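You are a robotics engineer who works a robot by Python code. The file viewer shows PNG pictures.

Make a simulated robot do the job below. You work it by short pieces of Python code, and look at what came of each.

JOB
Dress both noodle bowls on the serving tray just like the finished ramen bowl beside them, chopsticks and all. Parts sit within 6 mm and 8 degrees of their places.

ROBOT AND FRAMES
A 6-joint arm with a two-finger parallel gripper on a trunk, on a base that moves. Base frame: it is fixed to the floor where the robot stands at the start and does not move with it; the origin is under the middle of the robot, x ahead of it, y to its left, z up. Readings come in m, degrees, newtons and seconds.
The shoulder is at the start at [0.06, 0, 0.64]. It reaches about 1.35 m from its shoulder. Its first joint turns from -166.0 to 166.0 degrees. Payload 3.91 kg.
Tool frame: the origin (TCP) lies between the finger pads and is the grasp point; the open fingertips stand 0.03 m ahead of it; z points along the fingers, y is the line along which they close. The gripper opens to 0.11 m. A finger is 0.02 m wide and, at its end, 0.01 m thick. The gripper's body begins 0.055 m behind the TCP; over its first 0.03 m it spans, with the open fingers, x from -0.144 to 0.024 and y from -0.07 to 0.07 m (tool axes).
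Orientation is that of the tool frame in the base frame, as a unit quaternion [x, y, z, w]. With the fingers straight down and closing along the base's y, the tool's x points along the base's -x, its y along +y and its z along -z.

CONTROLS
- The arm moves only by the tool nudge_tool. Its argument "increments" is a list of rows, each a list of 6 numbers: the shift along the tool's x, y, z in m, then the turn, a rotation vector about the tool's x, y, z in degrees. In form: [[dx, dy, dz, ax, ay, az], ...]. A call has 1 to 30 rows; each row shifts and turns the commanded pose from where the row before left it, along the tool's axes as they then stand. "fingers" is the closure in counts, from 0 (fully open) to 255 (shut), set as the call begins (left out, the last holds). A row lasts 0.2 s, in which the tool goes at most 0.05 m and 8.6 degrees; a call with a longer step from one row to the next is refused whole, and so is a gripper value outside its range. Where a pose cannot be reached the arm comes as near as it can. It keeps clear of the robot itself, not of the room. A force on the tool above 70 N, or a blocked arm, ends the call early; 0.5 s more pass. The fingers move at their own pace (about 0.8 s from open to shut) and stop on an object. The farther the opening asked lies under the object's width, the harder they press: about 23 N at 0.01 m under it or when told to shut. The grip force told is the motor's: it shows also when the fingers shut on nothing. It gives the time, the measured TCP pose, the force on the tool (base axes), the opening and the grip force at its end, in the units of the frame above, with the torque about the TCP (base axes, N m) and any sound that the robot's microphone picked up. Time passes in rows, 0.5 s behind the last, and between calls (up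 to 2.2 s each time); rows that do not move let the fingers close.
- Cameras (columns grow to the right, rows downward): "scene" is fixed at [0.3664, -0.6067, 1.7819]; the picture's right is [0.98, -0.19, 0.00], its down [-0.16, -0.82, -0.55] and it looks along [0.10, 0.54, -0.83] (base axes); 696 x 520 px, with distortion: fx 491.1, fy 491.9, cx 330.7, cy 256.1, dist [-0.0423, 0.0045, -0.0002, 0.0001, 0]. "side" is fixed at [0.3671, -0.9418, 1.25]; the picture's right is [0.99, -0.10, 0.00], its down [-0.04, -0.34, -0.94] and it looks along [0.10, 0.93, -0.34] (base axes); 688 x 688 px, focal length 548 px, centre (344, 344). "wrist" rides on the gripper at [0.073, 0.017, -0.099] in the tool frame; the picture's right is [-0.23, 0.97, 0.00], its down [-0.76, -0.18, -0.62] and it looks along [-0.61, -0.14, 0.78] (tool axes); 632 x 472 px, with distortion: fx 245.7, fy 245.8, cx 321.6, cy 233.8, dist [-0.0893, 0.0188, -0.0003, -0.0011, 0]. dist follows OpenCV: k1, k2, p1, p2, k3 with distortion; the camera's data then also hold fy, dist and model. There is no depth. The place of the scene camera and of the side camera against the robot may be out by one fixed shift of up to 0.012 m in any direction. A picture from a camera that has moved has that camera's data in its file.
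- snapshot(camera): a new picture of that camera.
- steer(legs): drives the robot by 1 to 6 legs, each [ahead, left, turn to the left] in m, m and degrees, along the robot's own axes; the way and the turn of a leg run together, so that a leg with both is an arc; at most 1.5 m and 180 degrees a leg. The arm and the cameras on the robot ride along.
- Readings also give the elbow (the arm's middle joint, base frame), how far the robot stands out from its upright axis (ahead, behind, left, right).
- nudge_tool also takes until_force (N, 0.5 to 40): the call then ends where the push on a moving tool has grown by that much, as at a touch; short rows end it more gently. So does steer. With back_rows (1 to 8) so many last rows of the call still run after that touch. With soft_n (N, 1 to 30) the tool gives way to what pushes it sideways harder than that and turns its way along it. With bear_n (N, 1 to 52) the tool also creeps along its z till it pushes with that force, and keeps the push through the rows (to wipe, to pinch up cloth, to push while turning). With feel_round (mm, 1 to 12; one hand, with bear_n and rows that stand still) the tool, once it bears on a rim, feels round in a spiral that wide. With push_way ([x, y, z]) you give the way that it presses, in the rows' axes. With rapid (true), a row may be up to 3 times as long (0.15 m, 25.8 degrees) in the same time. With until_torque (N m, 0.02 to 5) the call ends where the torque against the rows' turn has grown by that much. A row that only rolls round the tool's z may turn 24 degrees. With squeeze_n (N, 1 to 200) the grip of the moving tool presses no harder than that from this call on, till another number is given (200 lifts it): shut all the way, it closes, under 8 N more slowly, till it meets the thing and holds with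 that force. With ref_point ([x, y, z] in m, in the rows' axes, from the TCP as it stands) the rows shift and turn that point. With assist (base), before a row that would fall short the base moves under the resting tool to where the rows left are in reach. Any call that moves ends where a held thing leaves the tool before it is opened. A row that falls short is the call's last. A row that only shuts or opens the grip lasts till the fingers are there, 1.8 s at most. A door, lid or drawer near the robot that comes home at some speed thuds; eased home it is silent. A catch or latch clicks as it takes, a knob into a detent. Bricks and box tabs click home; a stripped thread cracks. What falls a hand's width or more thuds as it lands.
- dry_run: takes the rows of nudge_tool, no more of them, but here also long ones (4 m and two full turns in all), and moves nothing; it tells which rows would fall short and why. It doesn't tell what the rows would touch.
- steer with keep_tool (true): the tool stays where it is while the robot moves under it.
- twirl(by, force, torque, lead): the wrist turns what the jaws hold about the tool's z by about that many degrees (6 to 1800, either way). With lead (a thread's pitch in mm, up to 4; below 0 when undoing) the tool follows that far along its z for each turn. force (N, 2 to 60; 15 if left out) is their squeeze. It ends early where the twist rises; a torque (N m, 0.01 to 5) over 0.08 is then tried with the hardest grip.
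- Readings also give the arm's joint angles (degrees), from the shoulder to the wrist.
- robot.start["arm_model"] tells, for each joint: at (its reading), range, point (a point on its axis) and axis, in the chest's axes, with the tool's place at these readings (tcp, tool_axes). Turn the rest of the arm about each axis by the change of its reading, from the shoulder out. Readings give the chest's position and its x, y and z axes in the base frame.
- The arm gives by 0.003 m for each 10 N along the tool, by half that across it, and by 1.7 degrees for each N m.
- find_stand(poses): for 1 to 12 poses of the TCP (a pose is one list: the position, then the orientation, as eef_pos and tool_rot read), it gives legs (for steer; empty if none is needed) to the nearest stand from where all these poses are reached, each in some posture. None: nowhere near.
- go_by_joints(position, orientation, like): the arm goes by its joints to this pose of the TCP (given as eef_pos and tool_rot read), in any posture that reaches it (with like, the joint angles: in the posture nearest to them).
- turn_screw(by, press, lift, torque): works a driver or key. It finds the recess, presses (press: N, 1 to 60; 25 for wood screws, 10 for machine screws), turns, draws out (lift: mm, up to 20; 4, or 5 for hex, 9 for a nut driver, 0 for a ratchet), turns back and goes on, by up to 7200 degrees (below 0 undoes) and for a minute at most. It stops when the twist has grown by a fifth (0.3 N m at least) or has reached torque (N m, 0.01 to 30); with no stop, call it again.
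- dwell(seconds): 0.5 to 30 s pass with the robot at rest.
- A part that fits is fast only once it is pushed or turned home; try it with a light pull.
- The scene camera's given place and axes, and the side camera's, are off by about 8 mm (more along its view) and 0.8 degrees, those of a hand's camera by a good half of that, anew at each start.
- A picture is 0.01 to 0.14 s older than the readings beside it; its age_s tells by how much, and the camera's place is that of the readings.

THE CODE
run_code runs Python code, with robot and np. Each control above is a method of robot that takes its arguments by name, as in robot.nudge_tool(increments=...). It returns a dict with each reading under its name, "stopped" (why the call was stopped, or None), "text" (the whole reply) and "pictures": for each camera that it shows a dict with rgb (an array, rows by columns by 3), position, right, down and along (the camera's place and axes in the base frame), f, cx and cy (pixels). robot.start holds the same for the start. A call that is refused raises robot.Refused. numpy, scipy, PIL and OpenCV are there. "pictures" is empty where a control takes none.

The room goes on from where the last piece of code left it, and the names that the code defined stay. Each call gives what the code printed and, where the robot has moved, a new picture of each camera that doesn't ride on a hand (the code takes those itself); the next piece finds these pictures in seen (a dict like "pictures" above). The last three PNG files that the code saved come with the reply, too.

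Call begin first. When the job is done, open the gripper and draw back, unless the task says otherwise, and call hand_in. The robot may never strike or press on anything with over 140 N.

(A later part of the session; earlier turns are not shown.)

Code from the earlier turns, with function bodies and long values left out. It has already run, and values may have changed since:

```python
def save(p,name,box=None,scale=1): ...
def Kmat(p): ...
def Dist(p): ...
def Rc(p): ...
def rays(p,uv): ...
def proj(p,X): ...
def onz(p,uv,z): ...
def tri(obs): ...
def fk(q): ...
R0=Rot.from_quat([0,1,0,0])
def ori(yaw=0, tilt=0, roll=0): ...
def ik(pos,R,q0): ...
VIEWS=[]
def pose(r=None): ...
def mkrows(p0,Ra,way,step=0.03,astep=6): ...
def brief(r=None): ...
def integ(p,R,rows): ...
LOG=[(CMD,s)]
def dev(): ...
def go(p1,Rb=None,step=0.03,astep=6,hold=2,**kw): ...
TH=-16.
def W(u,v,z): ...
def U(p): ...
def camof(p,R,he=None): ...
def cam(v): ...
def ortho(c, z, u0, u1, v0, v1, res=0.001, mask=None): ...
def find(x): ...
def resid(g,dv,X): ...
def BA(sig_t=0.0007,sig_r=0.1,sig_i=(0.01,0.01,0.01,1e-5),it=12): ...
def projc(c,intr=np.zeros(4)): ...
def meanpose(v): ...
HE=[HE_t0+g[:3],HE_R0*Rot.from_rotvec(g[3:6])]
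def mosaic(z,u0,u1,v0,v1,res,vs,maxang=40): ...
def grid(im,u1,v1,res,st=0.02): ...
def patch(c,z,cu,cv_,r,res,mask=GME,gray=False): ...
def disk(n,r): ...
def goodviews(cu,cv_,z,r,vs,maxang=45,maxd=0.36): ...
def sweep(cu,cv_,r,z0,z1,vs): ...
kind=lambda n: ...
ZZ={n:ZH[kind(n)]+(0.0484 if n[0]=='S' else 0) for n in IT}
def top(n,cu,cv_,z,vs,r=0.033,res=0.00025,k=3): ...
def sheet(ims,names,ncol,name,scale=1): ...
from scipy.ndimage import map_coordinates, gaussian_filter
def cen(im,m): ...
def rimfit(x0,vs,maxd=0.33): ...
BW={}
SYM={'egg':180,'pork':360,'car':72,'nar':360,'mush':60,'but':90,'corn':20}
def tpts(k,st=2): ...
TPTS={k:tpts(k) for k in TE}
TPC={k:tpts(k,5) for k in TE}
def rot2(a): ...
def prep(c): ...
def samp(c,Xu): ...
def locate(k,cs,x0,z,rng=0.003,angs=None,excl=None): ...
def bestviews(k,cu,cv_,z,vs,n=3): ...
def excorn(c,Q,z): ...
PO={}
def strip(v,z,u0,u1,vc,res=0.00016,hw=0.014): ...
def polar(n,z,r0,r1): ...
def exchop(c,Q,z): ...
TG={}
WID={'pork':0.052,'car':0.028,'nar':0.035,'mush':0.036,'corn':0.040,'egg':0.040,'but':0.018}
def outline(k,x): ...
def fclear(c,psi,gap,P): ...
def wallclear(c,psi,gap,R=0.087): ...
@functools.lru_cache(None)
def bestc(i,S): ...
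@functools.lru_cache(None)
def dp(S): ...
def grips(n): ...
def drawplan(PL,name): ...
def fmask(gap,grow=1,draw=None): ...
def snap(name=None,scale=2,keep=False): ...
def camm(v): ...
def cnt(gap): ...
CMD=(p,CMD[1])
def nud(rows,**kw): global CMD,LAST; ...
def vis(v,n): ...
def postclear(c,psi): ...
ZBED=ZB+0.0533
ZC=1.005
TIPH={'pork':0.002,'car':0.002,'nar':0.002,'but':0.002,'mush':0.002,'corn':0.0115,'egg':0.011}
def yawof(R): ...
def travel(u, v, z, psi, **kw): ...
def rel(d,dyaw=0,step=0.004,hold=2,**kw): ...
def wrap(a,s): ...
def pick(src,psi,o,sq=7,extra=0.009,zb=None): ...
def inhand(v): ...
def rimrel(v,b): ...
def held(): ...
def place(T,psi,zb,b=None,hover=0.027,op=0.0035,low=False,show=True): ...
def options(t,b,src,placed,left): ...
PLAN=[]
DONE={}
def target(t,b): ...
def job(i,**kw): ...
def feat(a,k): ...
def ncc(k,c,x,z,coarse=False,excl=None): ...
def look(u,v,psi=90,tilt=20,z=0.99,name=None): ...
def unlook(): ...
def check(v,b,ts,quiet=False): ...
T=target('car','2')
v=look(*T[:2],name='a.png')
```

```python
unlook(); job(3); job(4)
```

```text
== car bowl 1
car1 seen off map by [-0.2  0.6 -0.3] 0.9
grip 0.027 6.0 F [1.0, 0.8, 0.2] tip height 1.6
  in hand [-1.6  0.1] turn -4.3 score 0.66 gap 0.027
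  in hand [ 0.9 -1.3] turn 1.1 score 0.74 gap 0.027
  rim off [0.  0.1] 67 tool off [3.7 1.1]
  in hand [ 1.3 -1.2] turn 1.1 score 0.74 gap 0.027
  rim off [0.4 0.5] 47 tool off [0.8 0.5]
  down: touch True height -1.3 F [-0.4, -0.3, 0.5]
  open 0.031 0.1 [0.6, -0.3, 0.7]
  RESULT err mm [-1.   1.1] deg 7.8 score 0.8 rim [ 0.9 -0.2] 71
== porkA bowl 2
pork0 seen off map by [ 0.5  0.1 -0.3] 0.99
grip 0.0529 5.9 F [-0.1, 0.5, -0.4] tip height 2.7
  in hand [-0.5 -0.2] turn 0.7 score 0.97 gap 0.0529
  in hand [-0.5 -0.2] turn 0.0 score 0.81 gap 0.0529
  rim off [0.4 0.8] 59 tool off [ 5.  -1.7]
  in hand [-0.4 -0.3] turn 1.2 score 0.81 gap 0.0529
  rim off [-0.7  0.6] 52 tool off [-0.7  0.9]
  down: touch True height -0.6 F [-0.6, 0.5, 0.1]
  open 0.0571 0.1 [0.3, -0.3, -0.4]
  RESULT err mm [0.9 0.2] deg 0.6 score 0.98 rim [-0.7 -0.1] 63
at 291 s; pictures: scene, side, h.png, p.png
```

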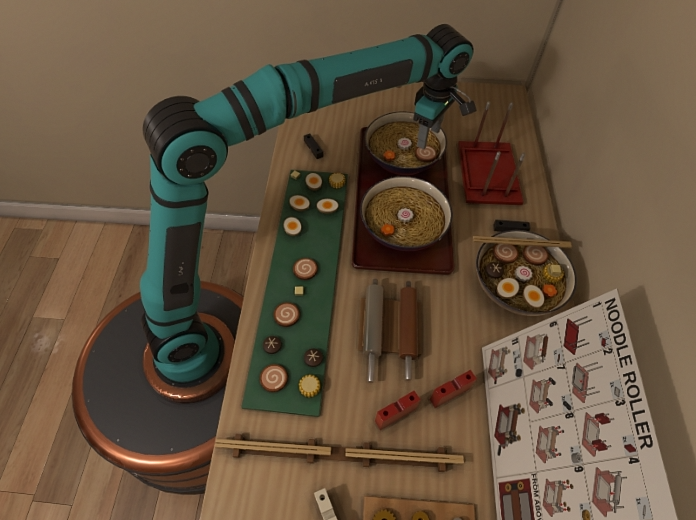

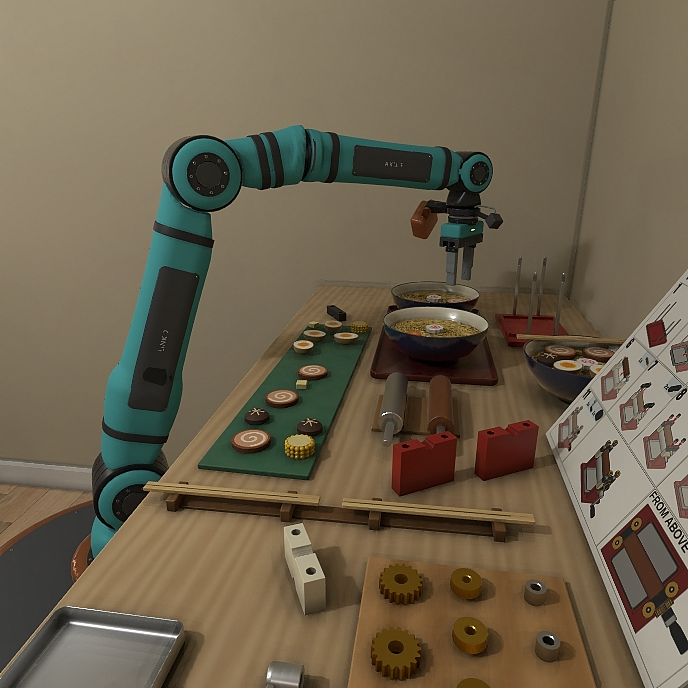

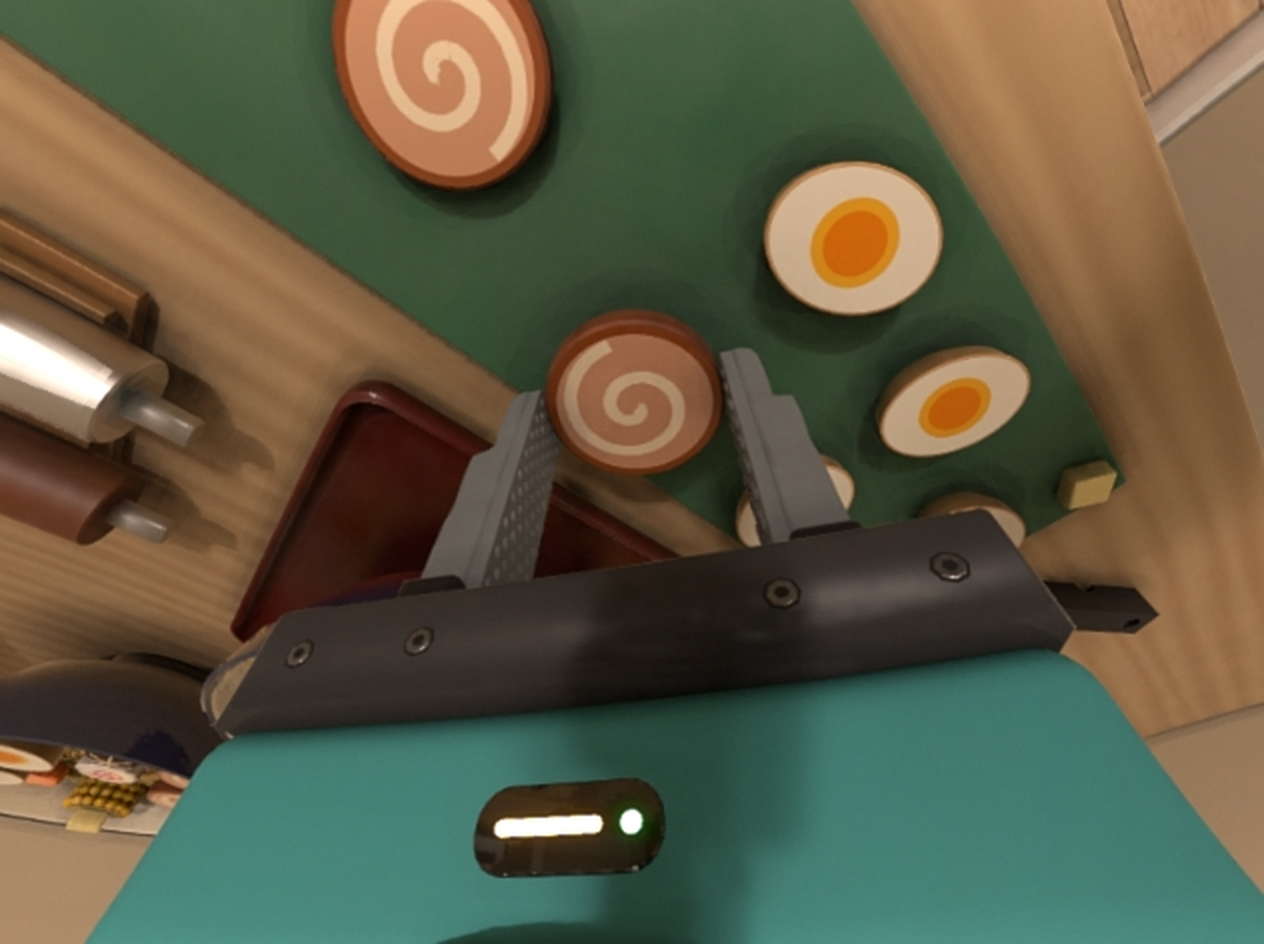

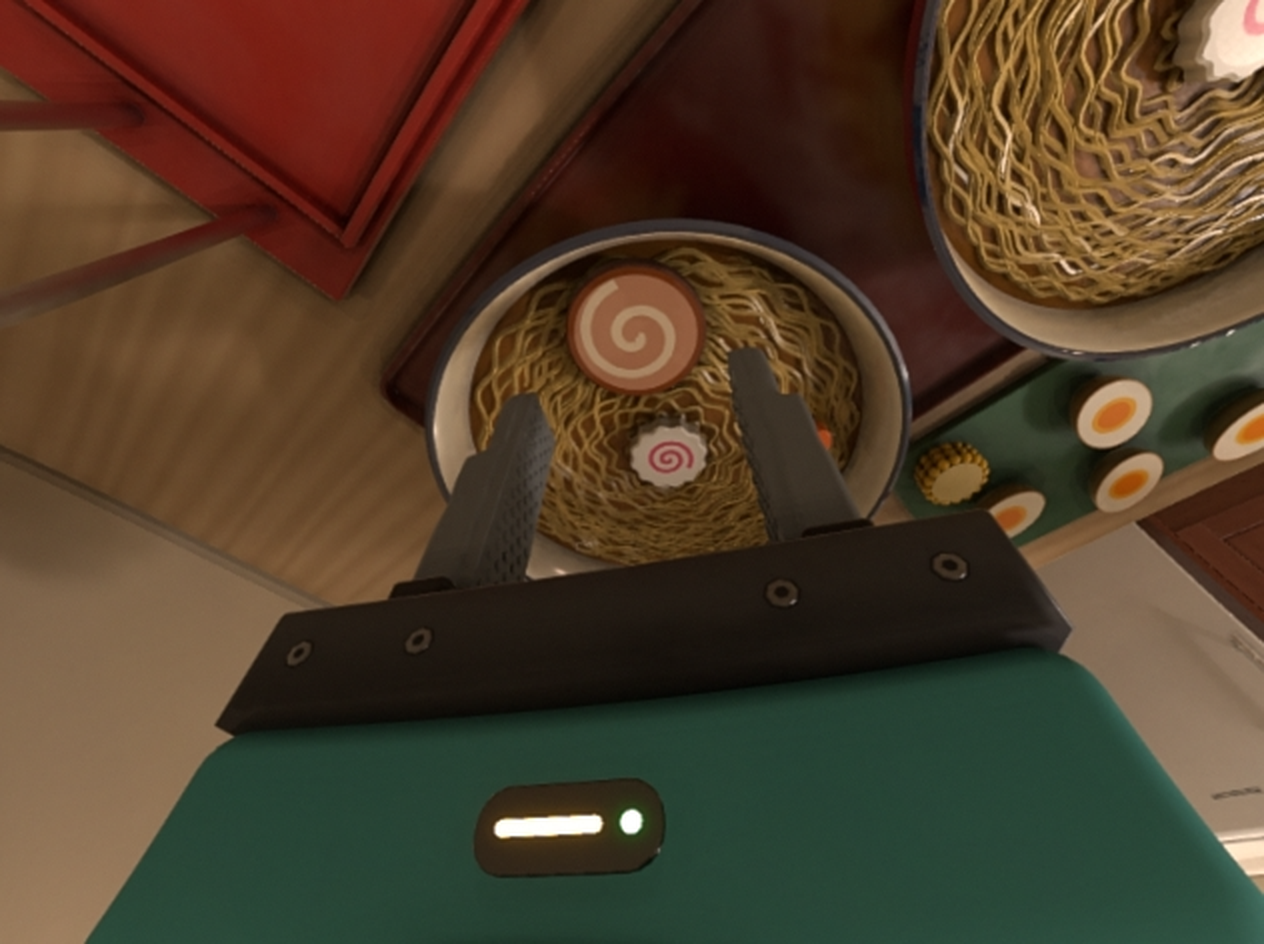

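```python
c=cam(v); an=np.radians(np.arange(-150,-30,4)); rr=np.arange(0.078,0.096,0.0002)
P=np.stack([BW['2'][0]+np.cos(an)[:,None]*rr,BW['2'][1]+np.sin(an)[:,None]*rr,np.full((len(an),len(rr)),0.9095)],2)
val,ok=samp(c,P.reshape(-1,3)); gI=gaussian_filter(val.reshape(len(an),-1,3)[...,2],(0,2),order=(0,1),mode='nearest'); print('bed radius',np.median(rr[gI.argmax(1)]))
off=np.mean([np.array(r['eef_pos'])-c[0] for c,r in LOG[-60:]],0); print(off); CMD=(CMD[0]+off,CMD[1])
job(5)
```

```text
bed radius 0.09060000000000036
[ 0.002   0.0001 -0.0001]
== porkA bowl 1
pork1 seen off map by [-0.5 -0.2 -0. ] 0.99
grip 0.053 5.7 F [0.4, -0.5, 0.1] tip height 1.7
  in hand [-0.9 -0.2] turn 1.0 score 0.96 gap 0.053
  in hand [-1.  -0.2] turn 0.9 score 0.8 gap 0.053
  rim off [-0.5 -0.3] 61 tool off [ 0.6 -0.2]
  in hand [-1.  -0.2] turn 0.9 score 0.8 gap 0.053
  rim off [-1.4  0.8] 59 tool off [-0.4 -2.4]
  down: touch True height 0.3 F [0.2, -0.7, -0.1]
  open 0.0574 0.1 [0.3, -0.7, -0.1]
  RESULT err mm [1.2 1.7] deg -0.4 score 0.97 rim [0.2 0.6] 64
at 322 s; pictures: scene, side, h.png, p.png
```

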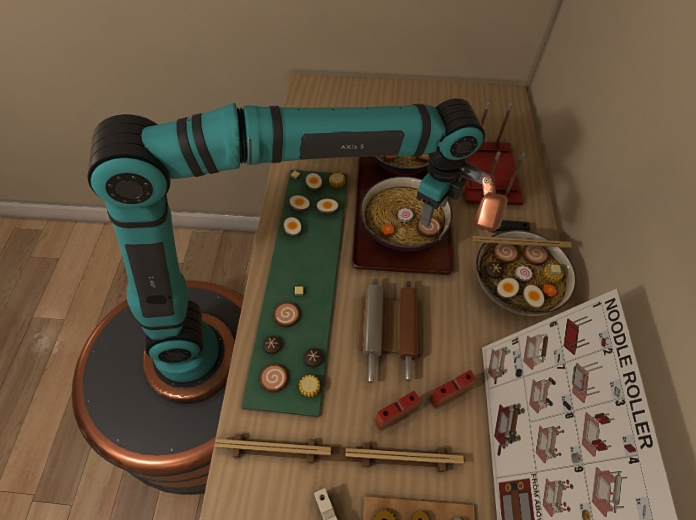

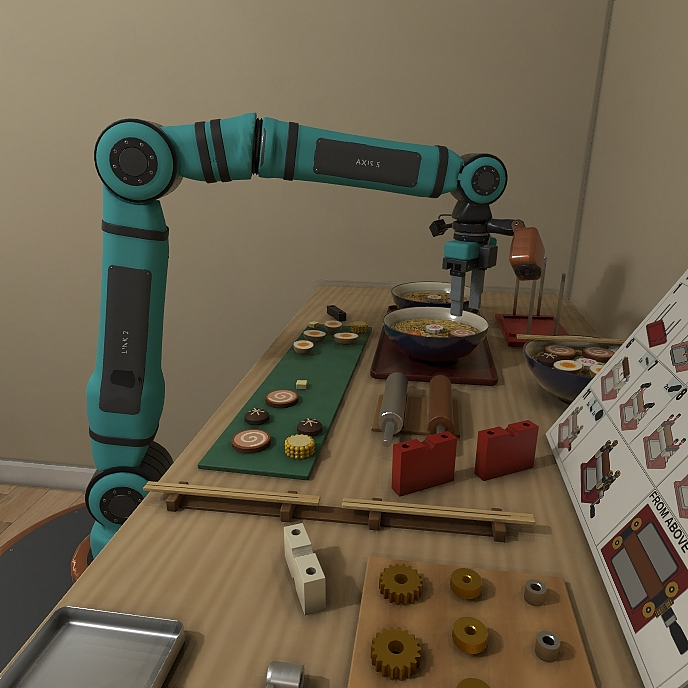

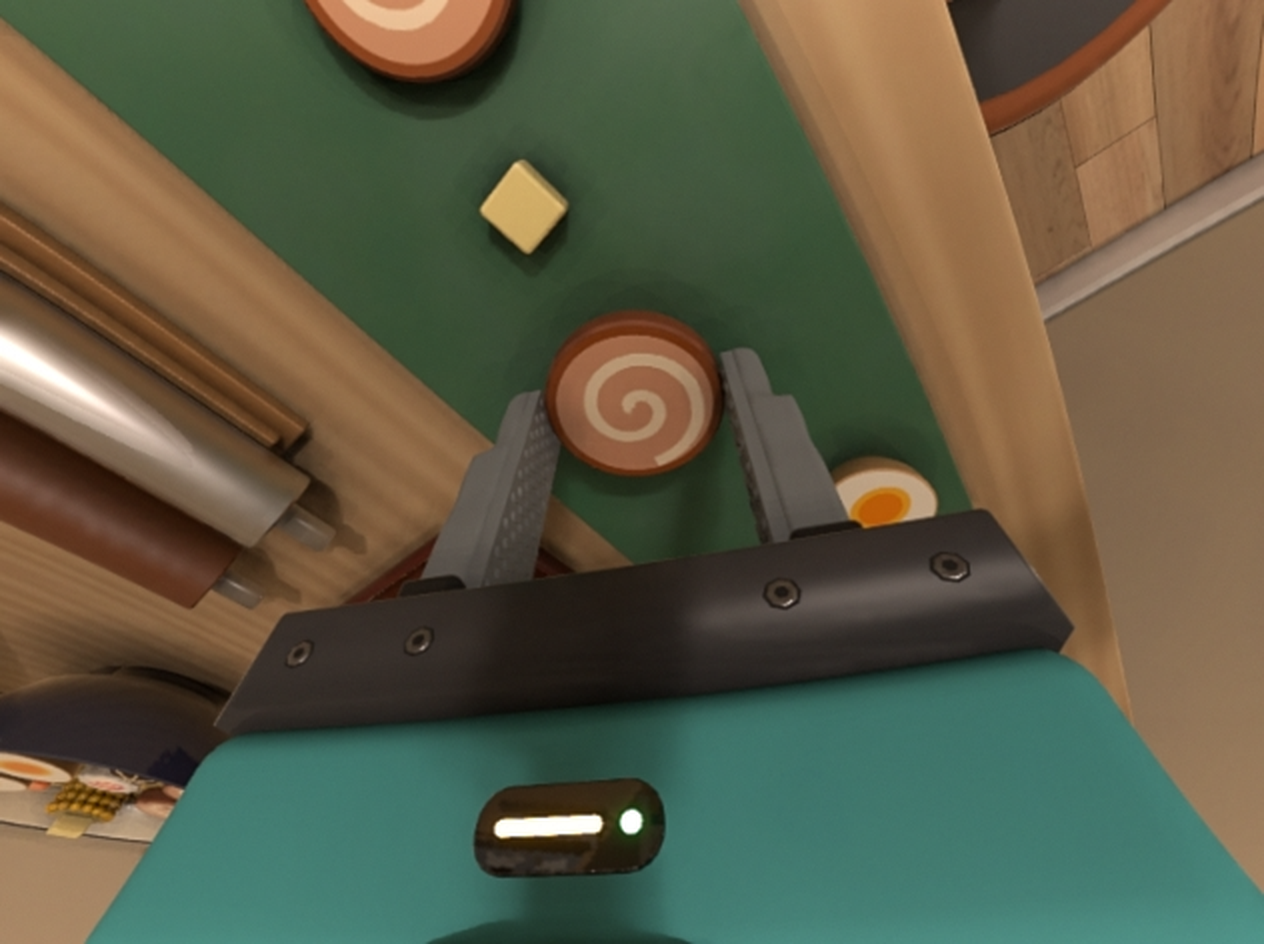

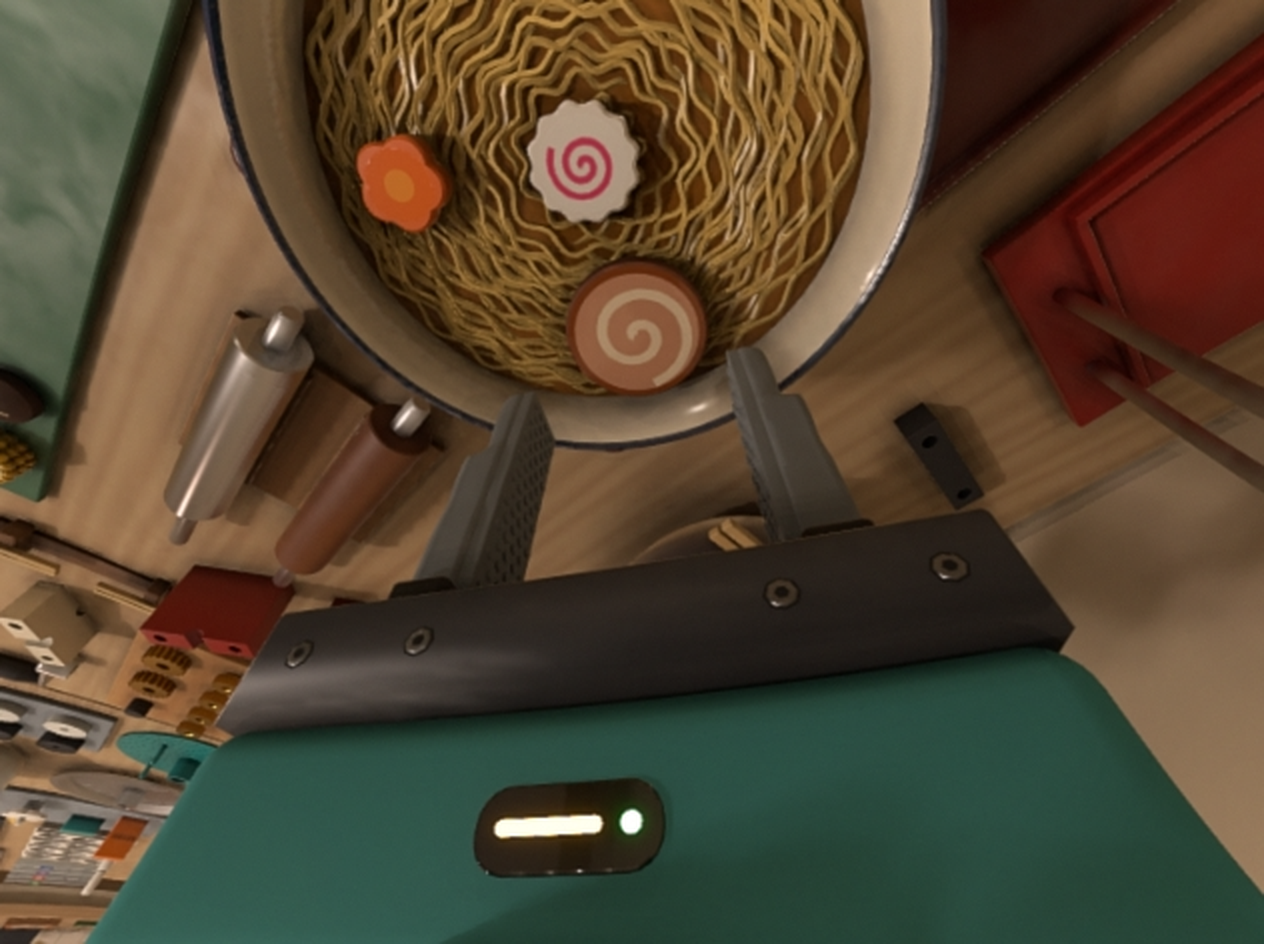

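```python
PLAN[6]=('porkB','2','pork2',-79.5,46,0); PLAN[7]=('porkB','1','pork3',-6.3,43,0)
job(6); job(7)
```

```text
== porkB bowl 2
pork2 seen off map by [-0.8  0.2 -3.1] 0.89
grip 0.0531 5.6 F [-0.5, 0.6, 2.3] tip height 3.0
  in hand [ 0.3 -0. ] turn 1.9 score 0.82 gap 0.0531
  in hand [-0.1 -0.2] turn 3.6 score 0.96 gap 0.0531
  rim off [-0.  -0.2] 62 tool off [ 3.4 -2.4]
  in hand [-0.1 -0.2] turn 3.5 score 0.97 gap 0.0531
  rim off [-0.5 -0.2] 61 tool off [0.1 0.7]
  down: touch True height -0.3 F [0.0, -0.3, 0.3]
  open 0.0567 0.1 [0.7, 0.2, 1.0]
  RESULT err mm [-0.2 -0.5] deg -1.7 score 0.98 rim [-1.2 -0.9] 62
== porkB bowl 1
pork3 seen off map by [-0.7 -0.   1.8] 0.92
grip 0.0532 5.8 F [-1.1, -0.4, 0.0] tip height 3.0
  in hand [-0.2  0.1] turn 1.6 score 0.85 gap 0.0532
  in hand [ 0.  -0.1] turn -1.3 score 0.97 gap 0.0532
  rim off [-0.2 -0.2] 61 tool off [ 0.4 -0.6]
  in hand [ 0.2 -0.3] turn -1.2 score 0.97 gap 0.0532
  rim off [-0.5 -0.5] 60 tool off [0.4 0.1]
  down: touch True height -0.3 F [-0.2, -1.1, 0.8]
  open 0.0572 0.1 [-0.4, 0.2, -0.3]
  RESULT err mm [-0.1 -0.4] deg -1.1 score 0.98 rim [ 0.9 -0. ] 63
at 388 s; pictures: scene, side, h.png, p.png
```

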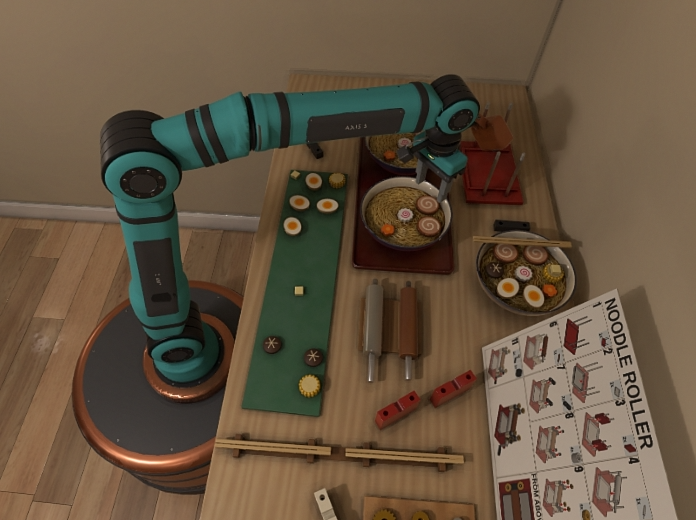

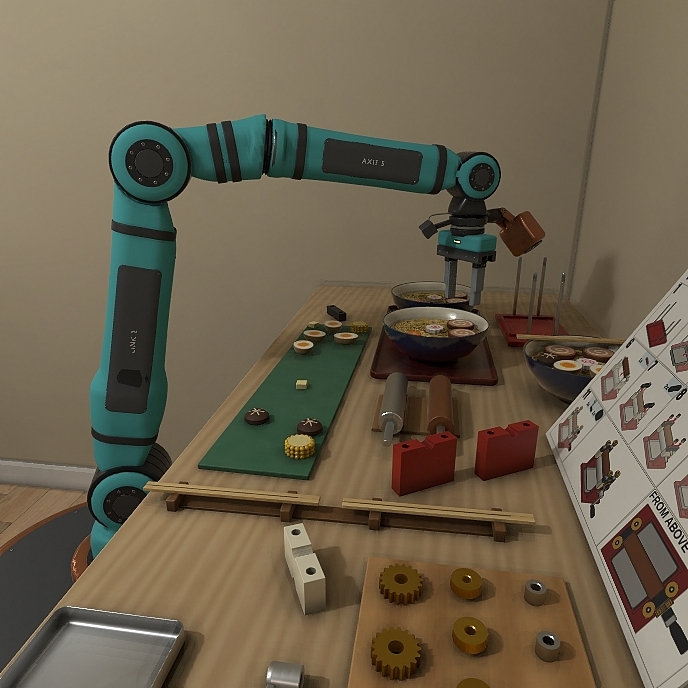

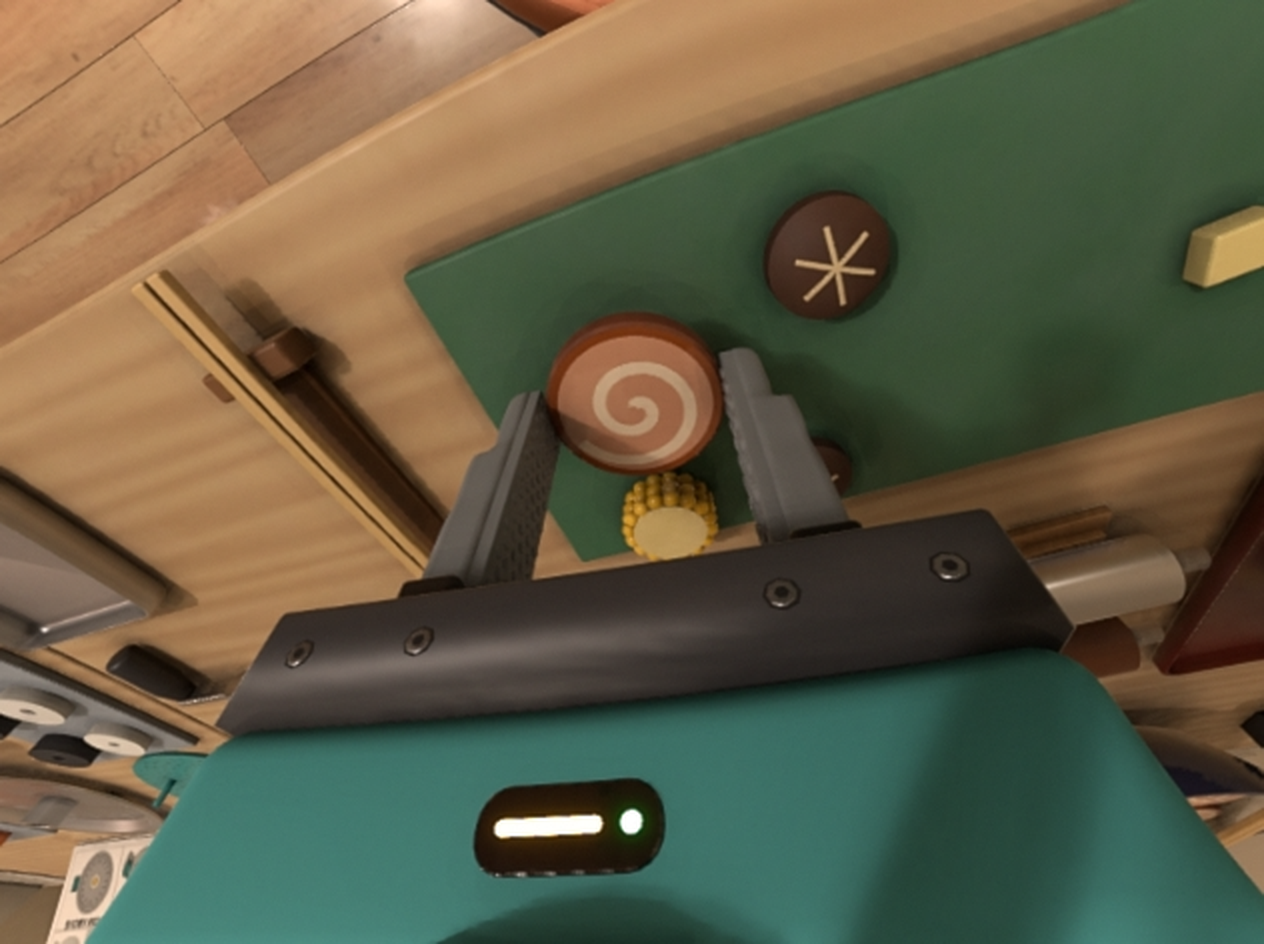

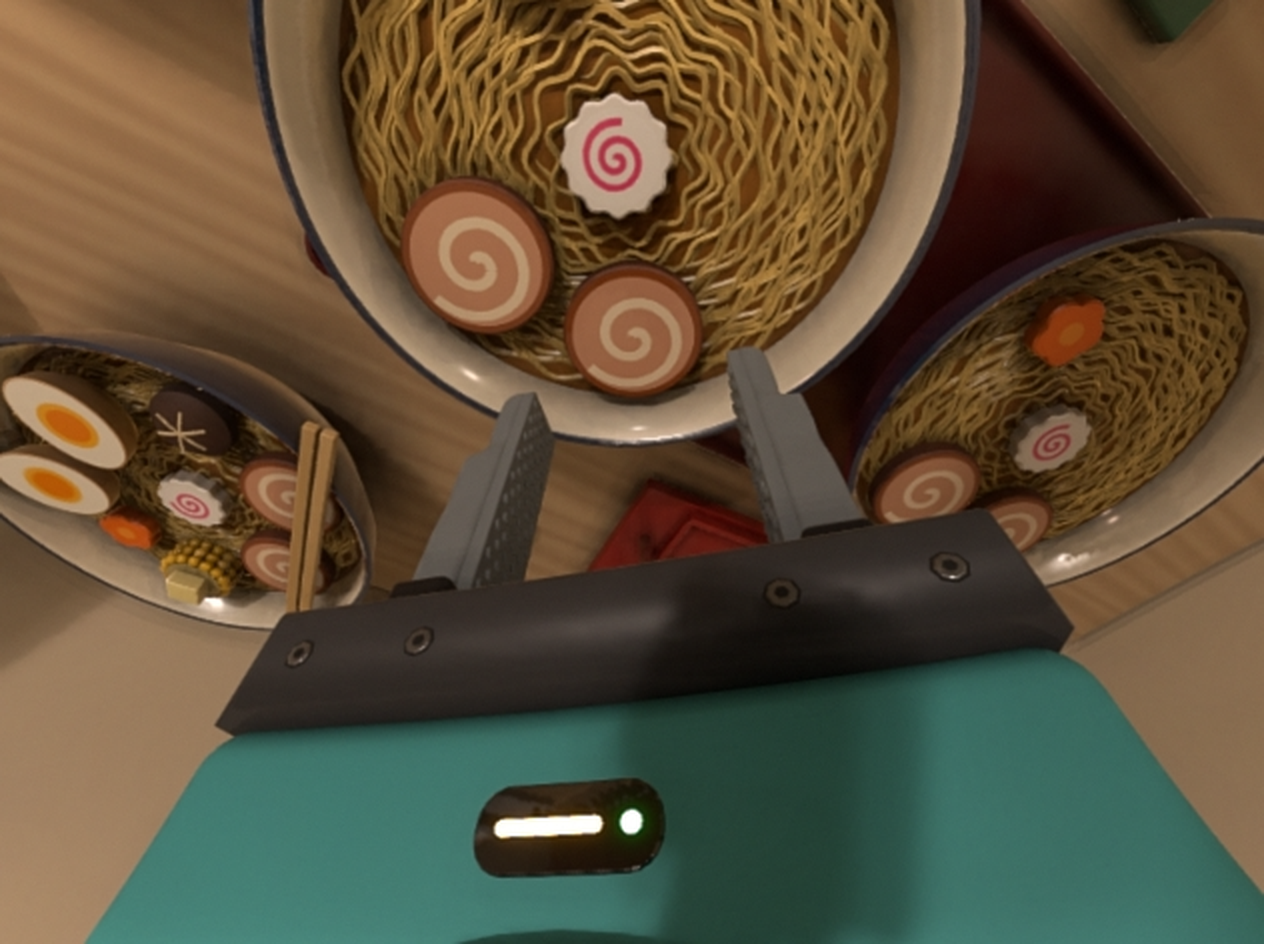

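```python
for ps in (-80,-75,-70,-65): print(ps,wallclear(TG['mush'][:2],ps,0.04,0.0906),fclear(TG['mush'][:2],ps,0.04,outline('pork',TG['porkB'])))
TIPH['mush']=0.0015
PLAN[8]=('mush','2','mush0',-36.2,-70,0); PLAN[9]=('mush','1','mush1',-44.5,-70,0)
t,b,src,pp,pq,o=PLAN[8]; pick(src,pp,o)
```

```text
-80 0.008816471912467844 0.002457327132888696
-75 0.007094949540883244 0.004649578687363379
-70 0.005507692523064336 0.0068137320513950795
-65 0.004059080015789765 0.009361433374573692
mush0 seen off map by [0.3 0.6 0.2] 0.81
grip 0.0371 5.5 F [-0.6, -0.6, -0.5] tip height 1.0
  in hand [-1.1 -0.2] turn -0.1 score 0.57 gap 0.0371
at 402 s; pictures: scene, side, h.png
```

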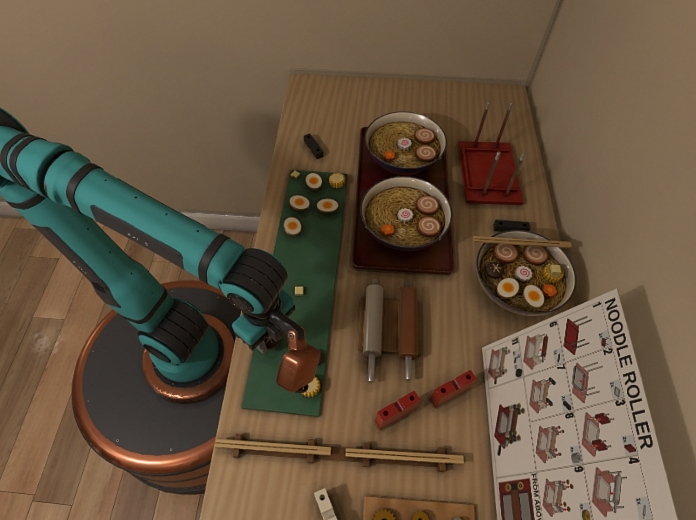

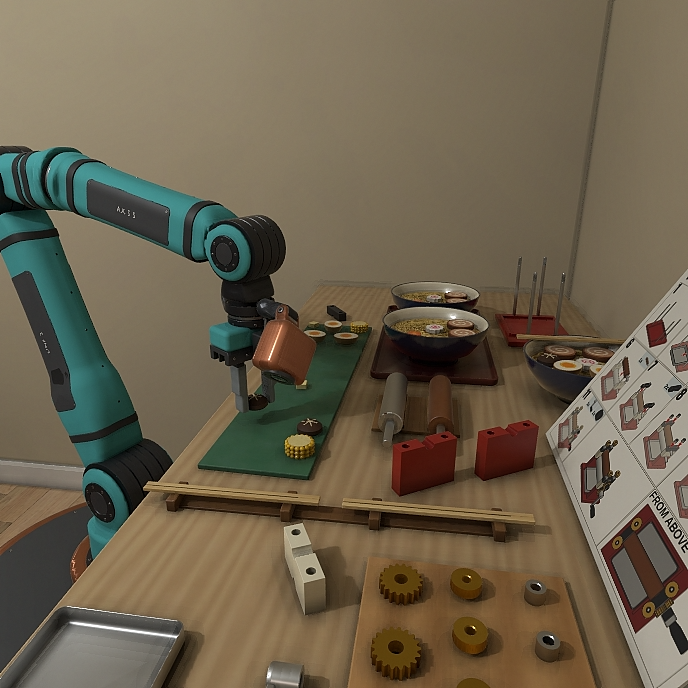

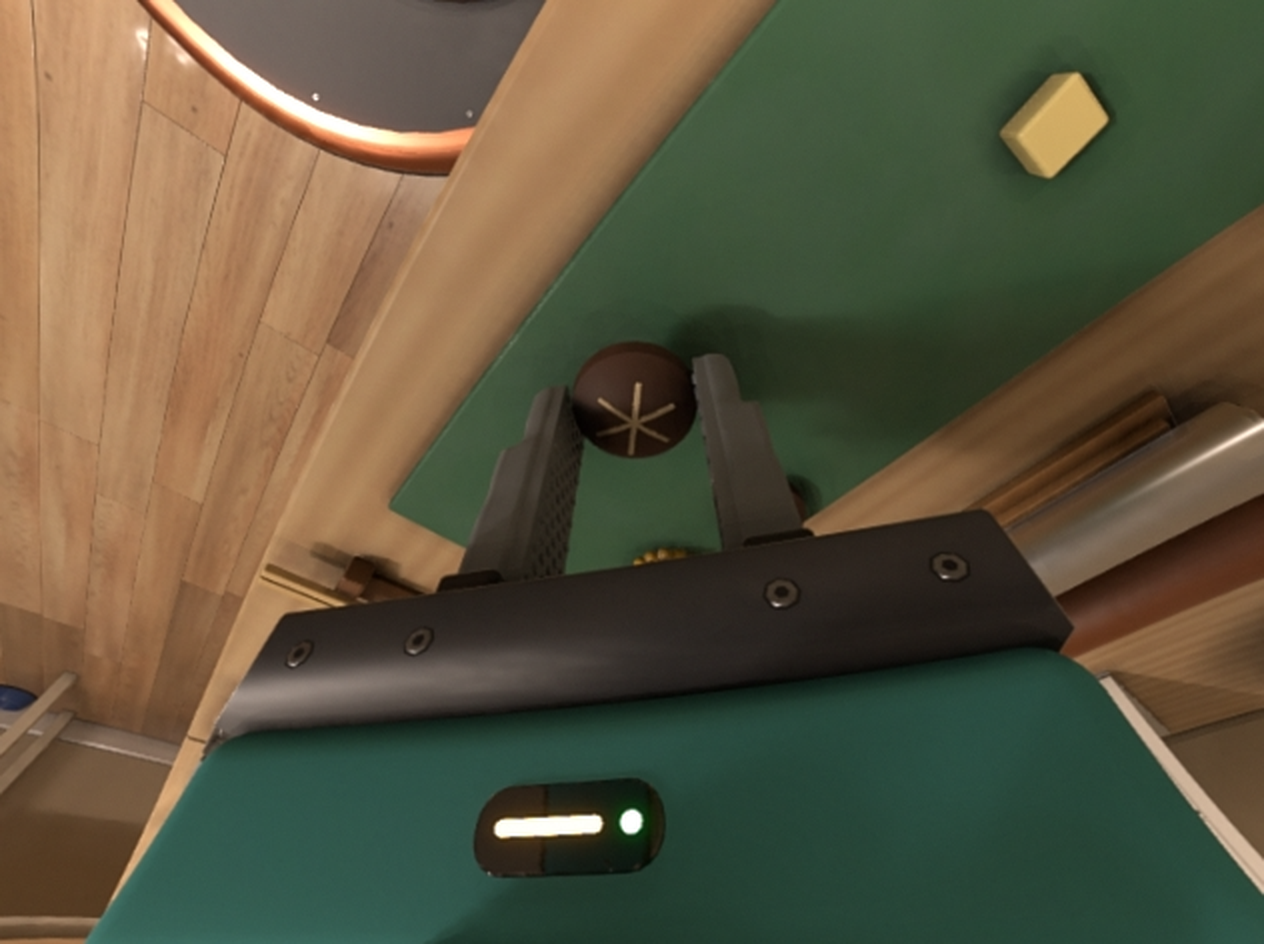

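```python
WID['mush']=0.037
DONE[t,b]=place(target(t,b),pq,ZBED,b); job(9)
```

```text
in hand [-0.7 -0.2] turn 0.4 score 0.66 gap 0.0371
  rim off [-0.2 -0.3] 68 tool off [ 0.1 -0.9]
  in hand [-0.8 -0.3] turn 0.2 score 0.66 gap 0.0371
  rim off [-0.6 -0.1] 48 tool off [2.1 1. ]
  down: touch True height 0.8 F [1.2, -0.3, -0.9]
  open 0.0407 0.0 [0.3, 0.1, 0.0]
  RESULT err mm [-0.2 -0.6] deg -0.4 score 0.82 rim [ 0.2 -0.7] 73
== mush bowl 1
mush1 seen off map by [-0.3  0.   0. ] 0.73
no 2nd fix 0.5808991844459794 [-0.0017 -0.0009 -0.0018]
grip 0.0369 4.9 F [0.1, -0.7, 0.7] tip height 3.0
  in hand [-0.1 -0.2] turn 0.3 score 0.56 gap 0.0369
  in hand [ 0.  -0.2] turn -2.2 score 0.79 gap 0.0371
  rim off [-0.9 -0.3] 68 tool off [-0.1  1. ]
  in hand [-0.  -0.1] turn -2.6 score 0.79 gap 0.037
  rim off [-1.  -0.1] 51 tool off [ 0.8 -0.8]
  down: touch True height 0.1 F [-0.2, -0.2, 1.4]
  open 0.0417 0.1 [-0.2, 0.0, -1.0]
  RESULT err mm [-0.7 -0.1] deg -0.2 score 0.86 rim [-0.   0.6] 72
at 455 s; pictures: scene, side, h.png, p.png
```

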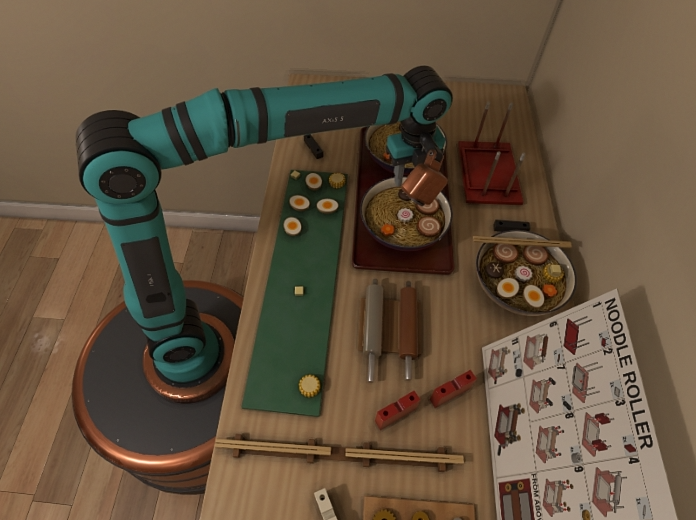

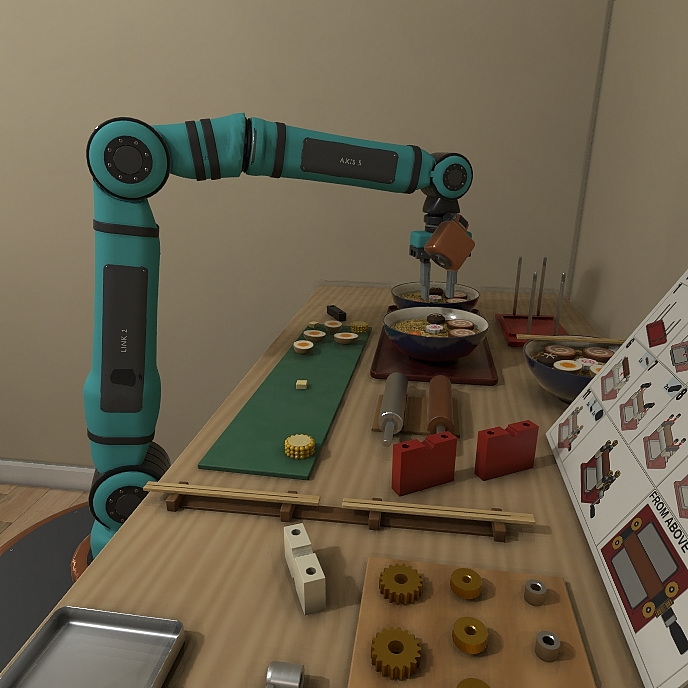

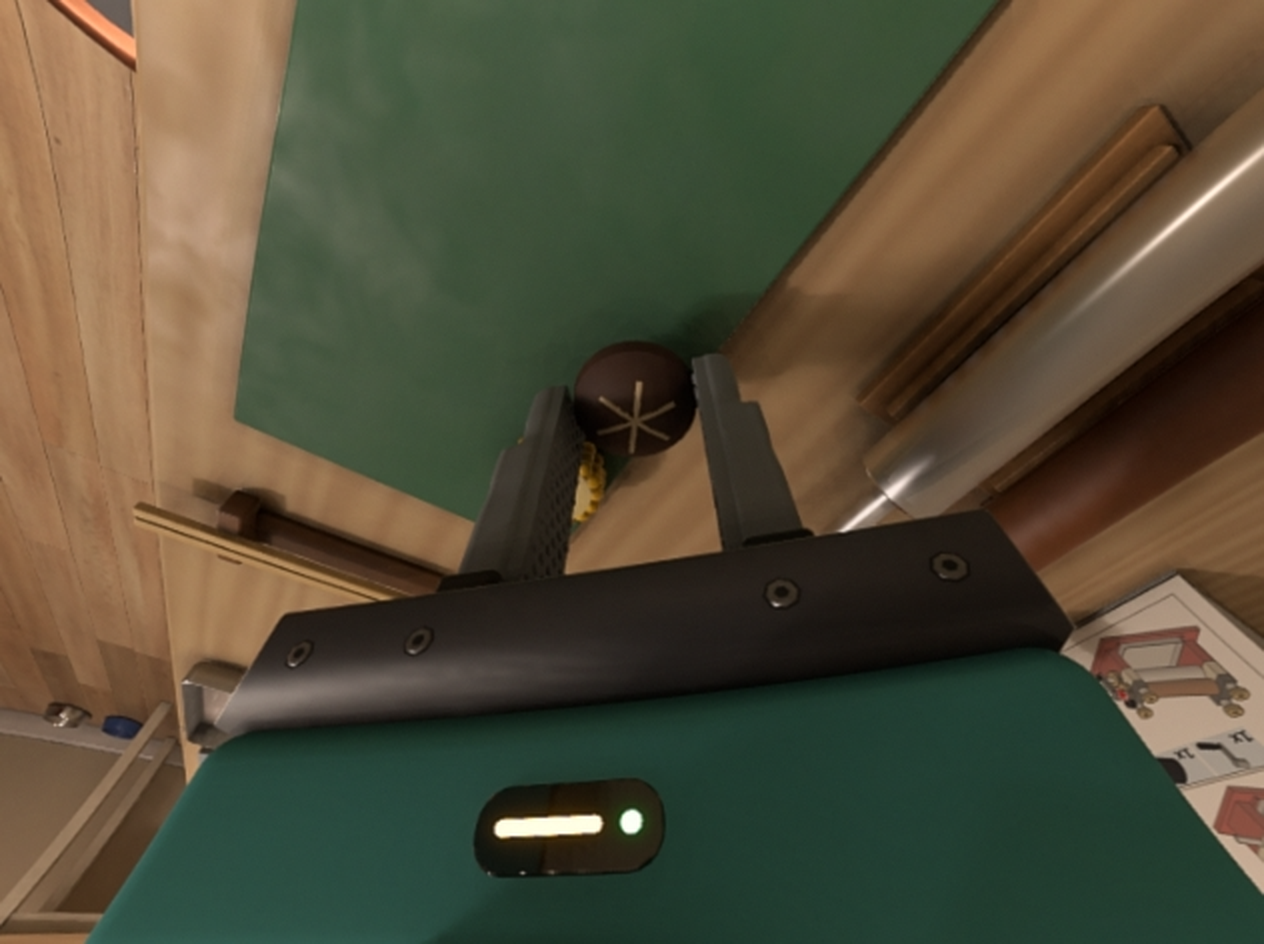

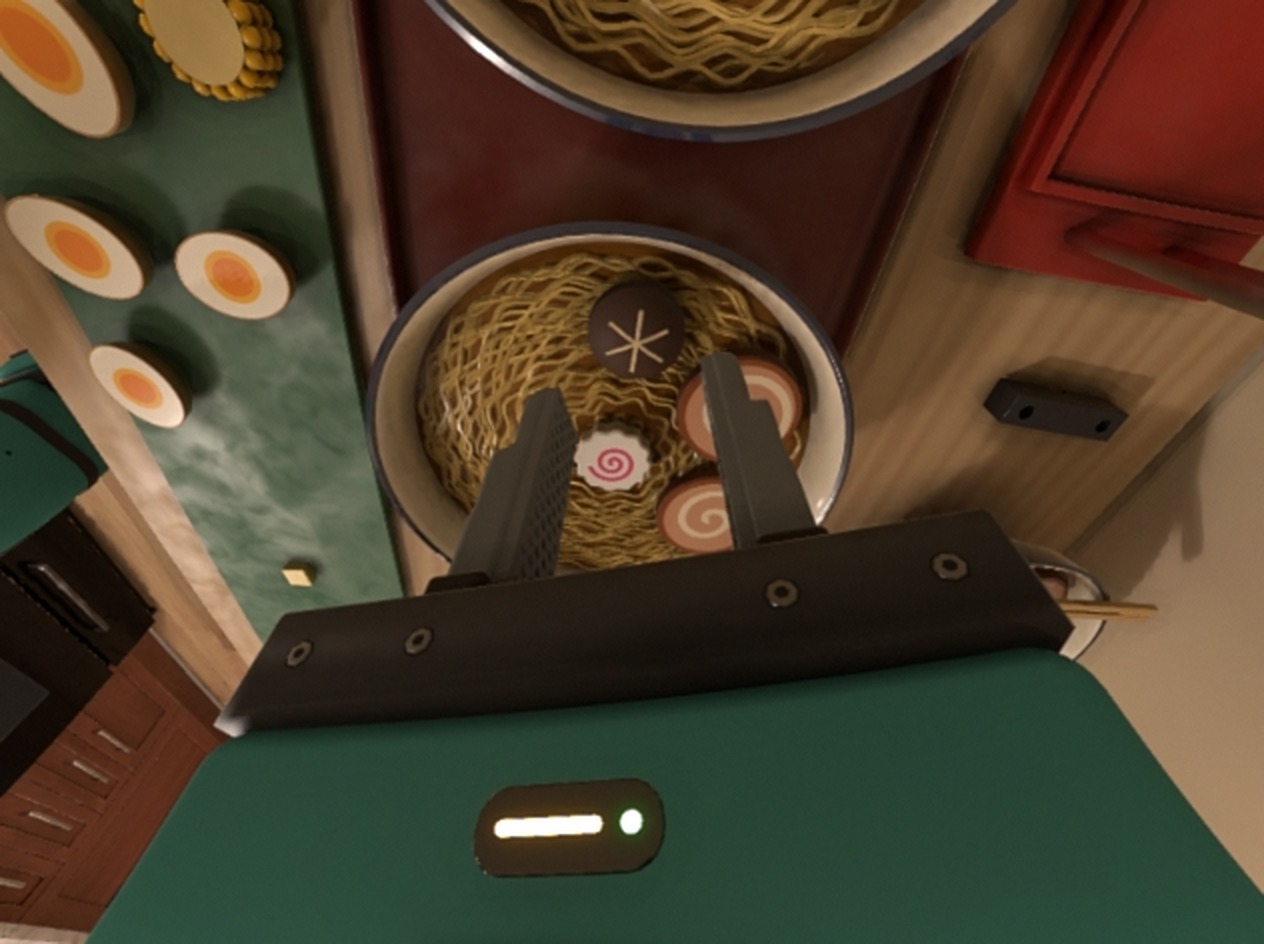

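```python
for ps in range(-70,-29,5): print(ps,np.round(1e3*np.array([wallclear(TG['corn'][:2],ps,0.044,0.0906)]+[fclear(TG['corn'][:2],ps,0.044,outline(kind(m),TG[m])) for m in ('porkA','car','nar')]),1))
t,b,src,pp,pq,o=PLAN[10]; print(PLAN[10]); pick(src,pp,o)
```

```text
-70 [ 6.8 -3.2  1.1 29.9]
-65 [ 5.1 -2.8  3.8 27.9]
-60 [ 3.5 -2.5  6.5 25.8]
-55 [ 2.1 -2.6  8.9 23.2]
-50 [ 0.9 -3.  11.1 20.5]
-45 [-0.2 -3.1 13.1 17.9]
-40 [-1.1 -2.9 15.1 15.4]
-35 [-1.9 -2.3 17.2 13.3]
-30 [-2.5 -1.5 19.3 11.4]
('corn', '2', 'corn1', np.float64(-47.86162885981244), -60, 0)
corn1 seen off map by [-0.5  0.4 -0.5] 0.82
grip 0.0391 6.1 F [1.2, 0.3, 0.2] tip height 9.9
  in hand [-0.7 -0.4] turn -1.4 score 0.64 gap 0.0391
at 469 s; pictures: scene, side, h.png
```

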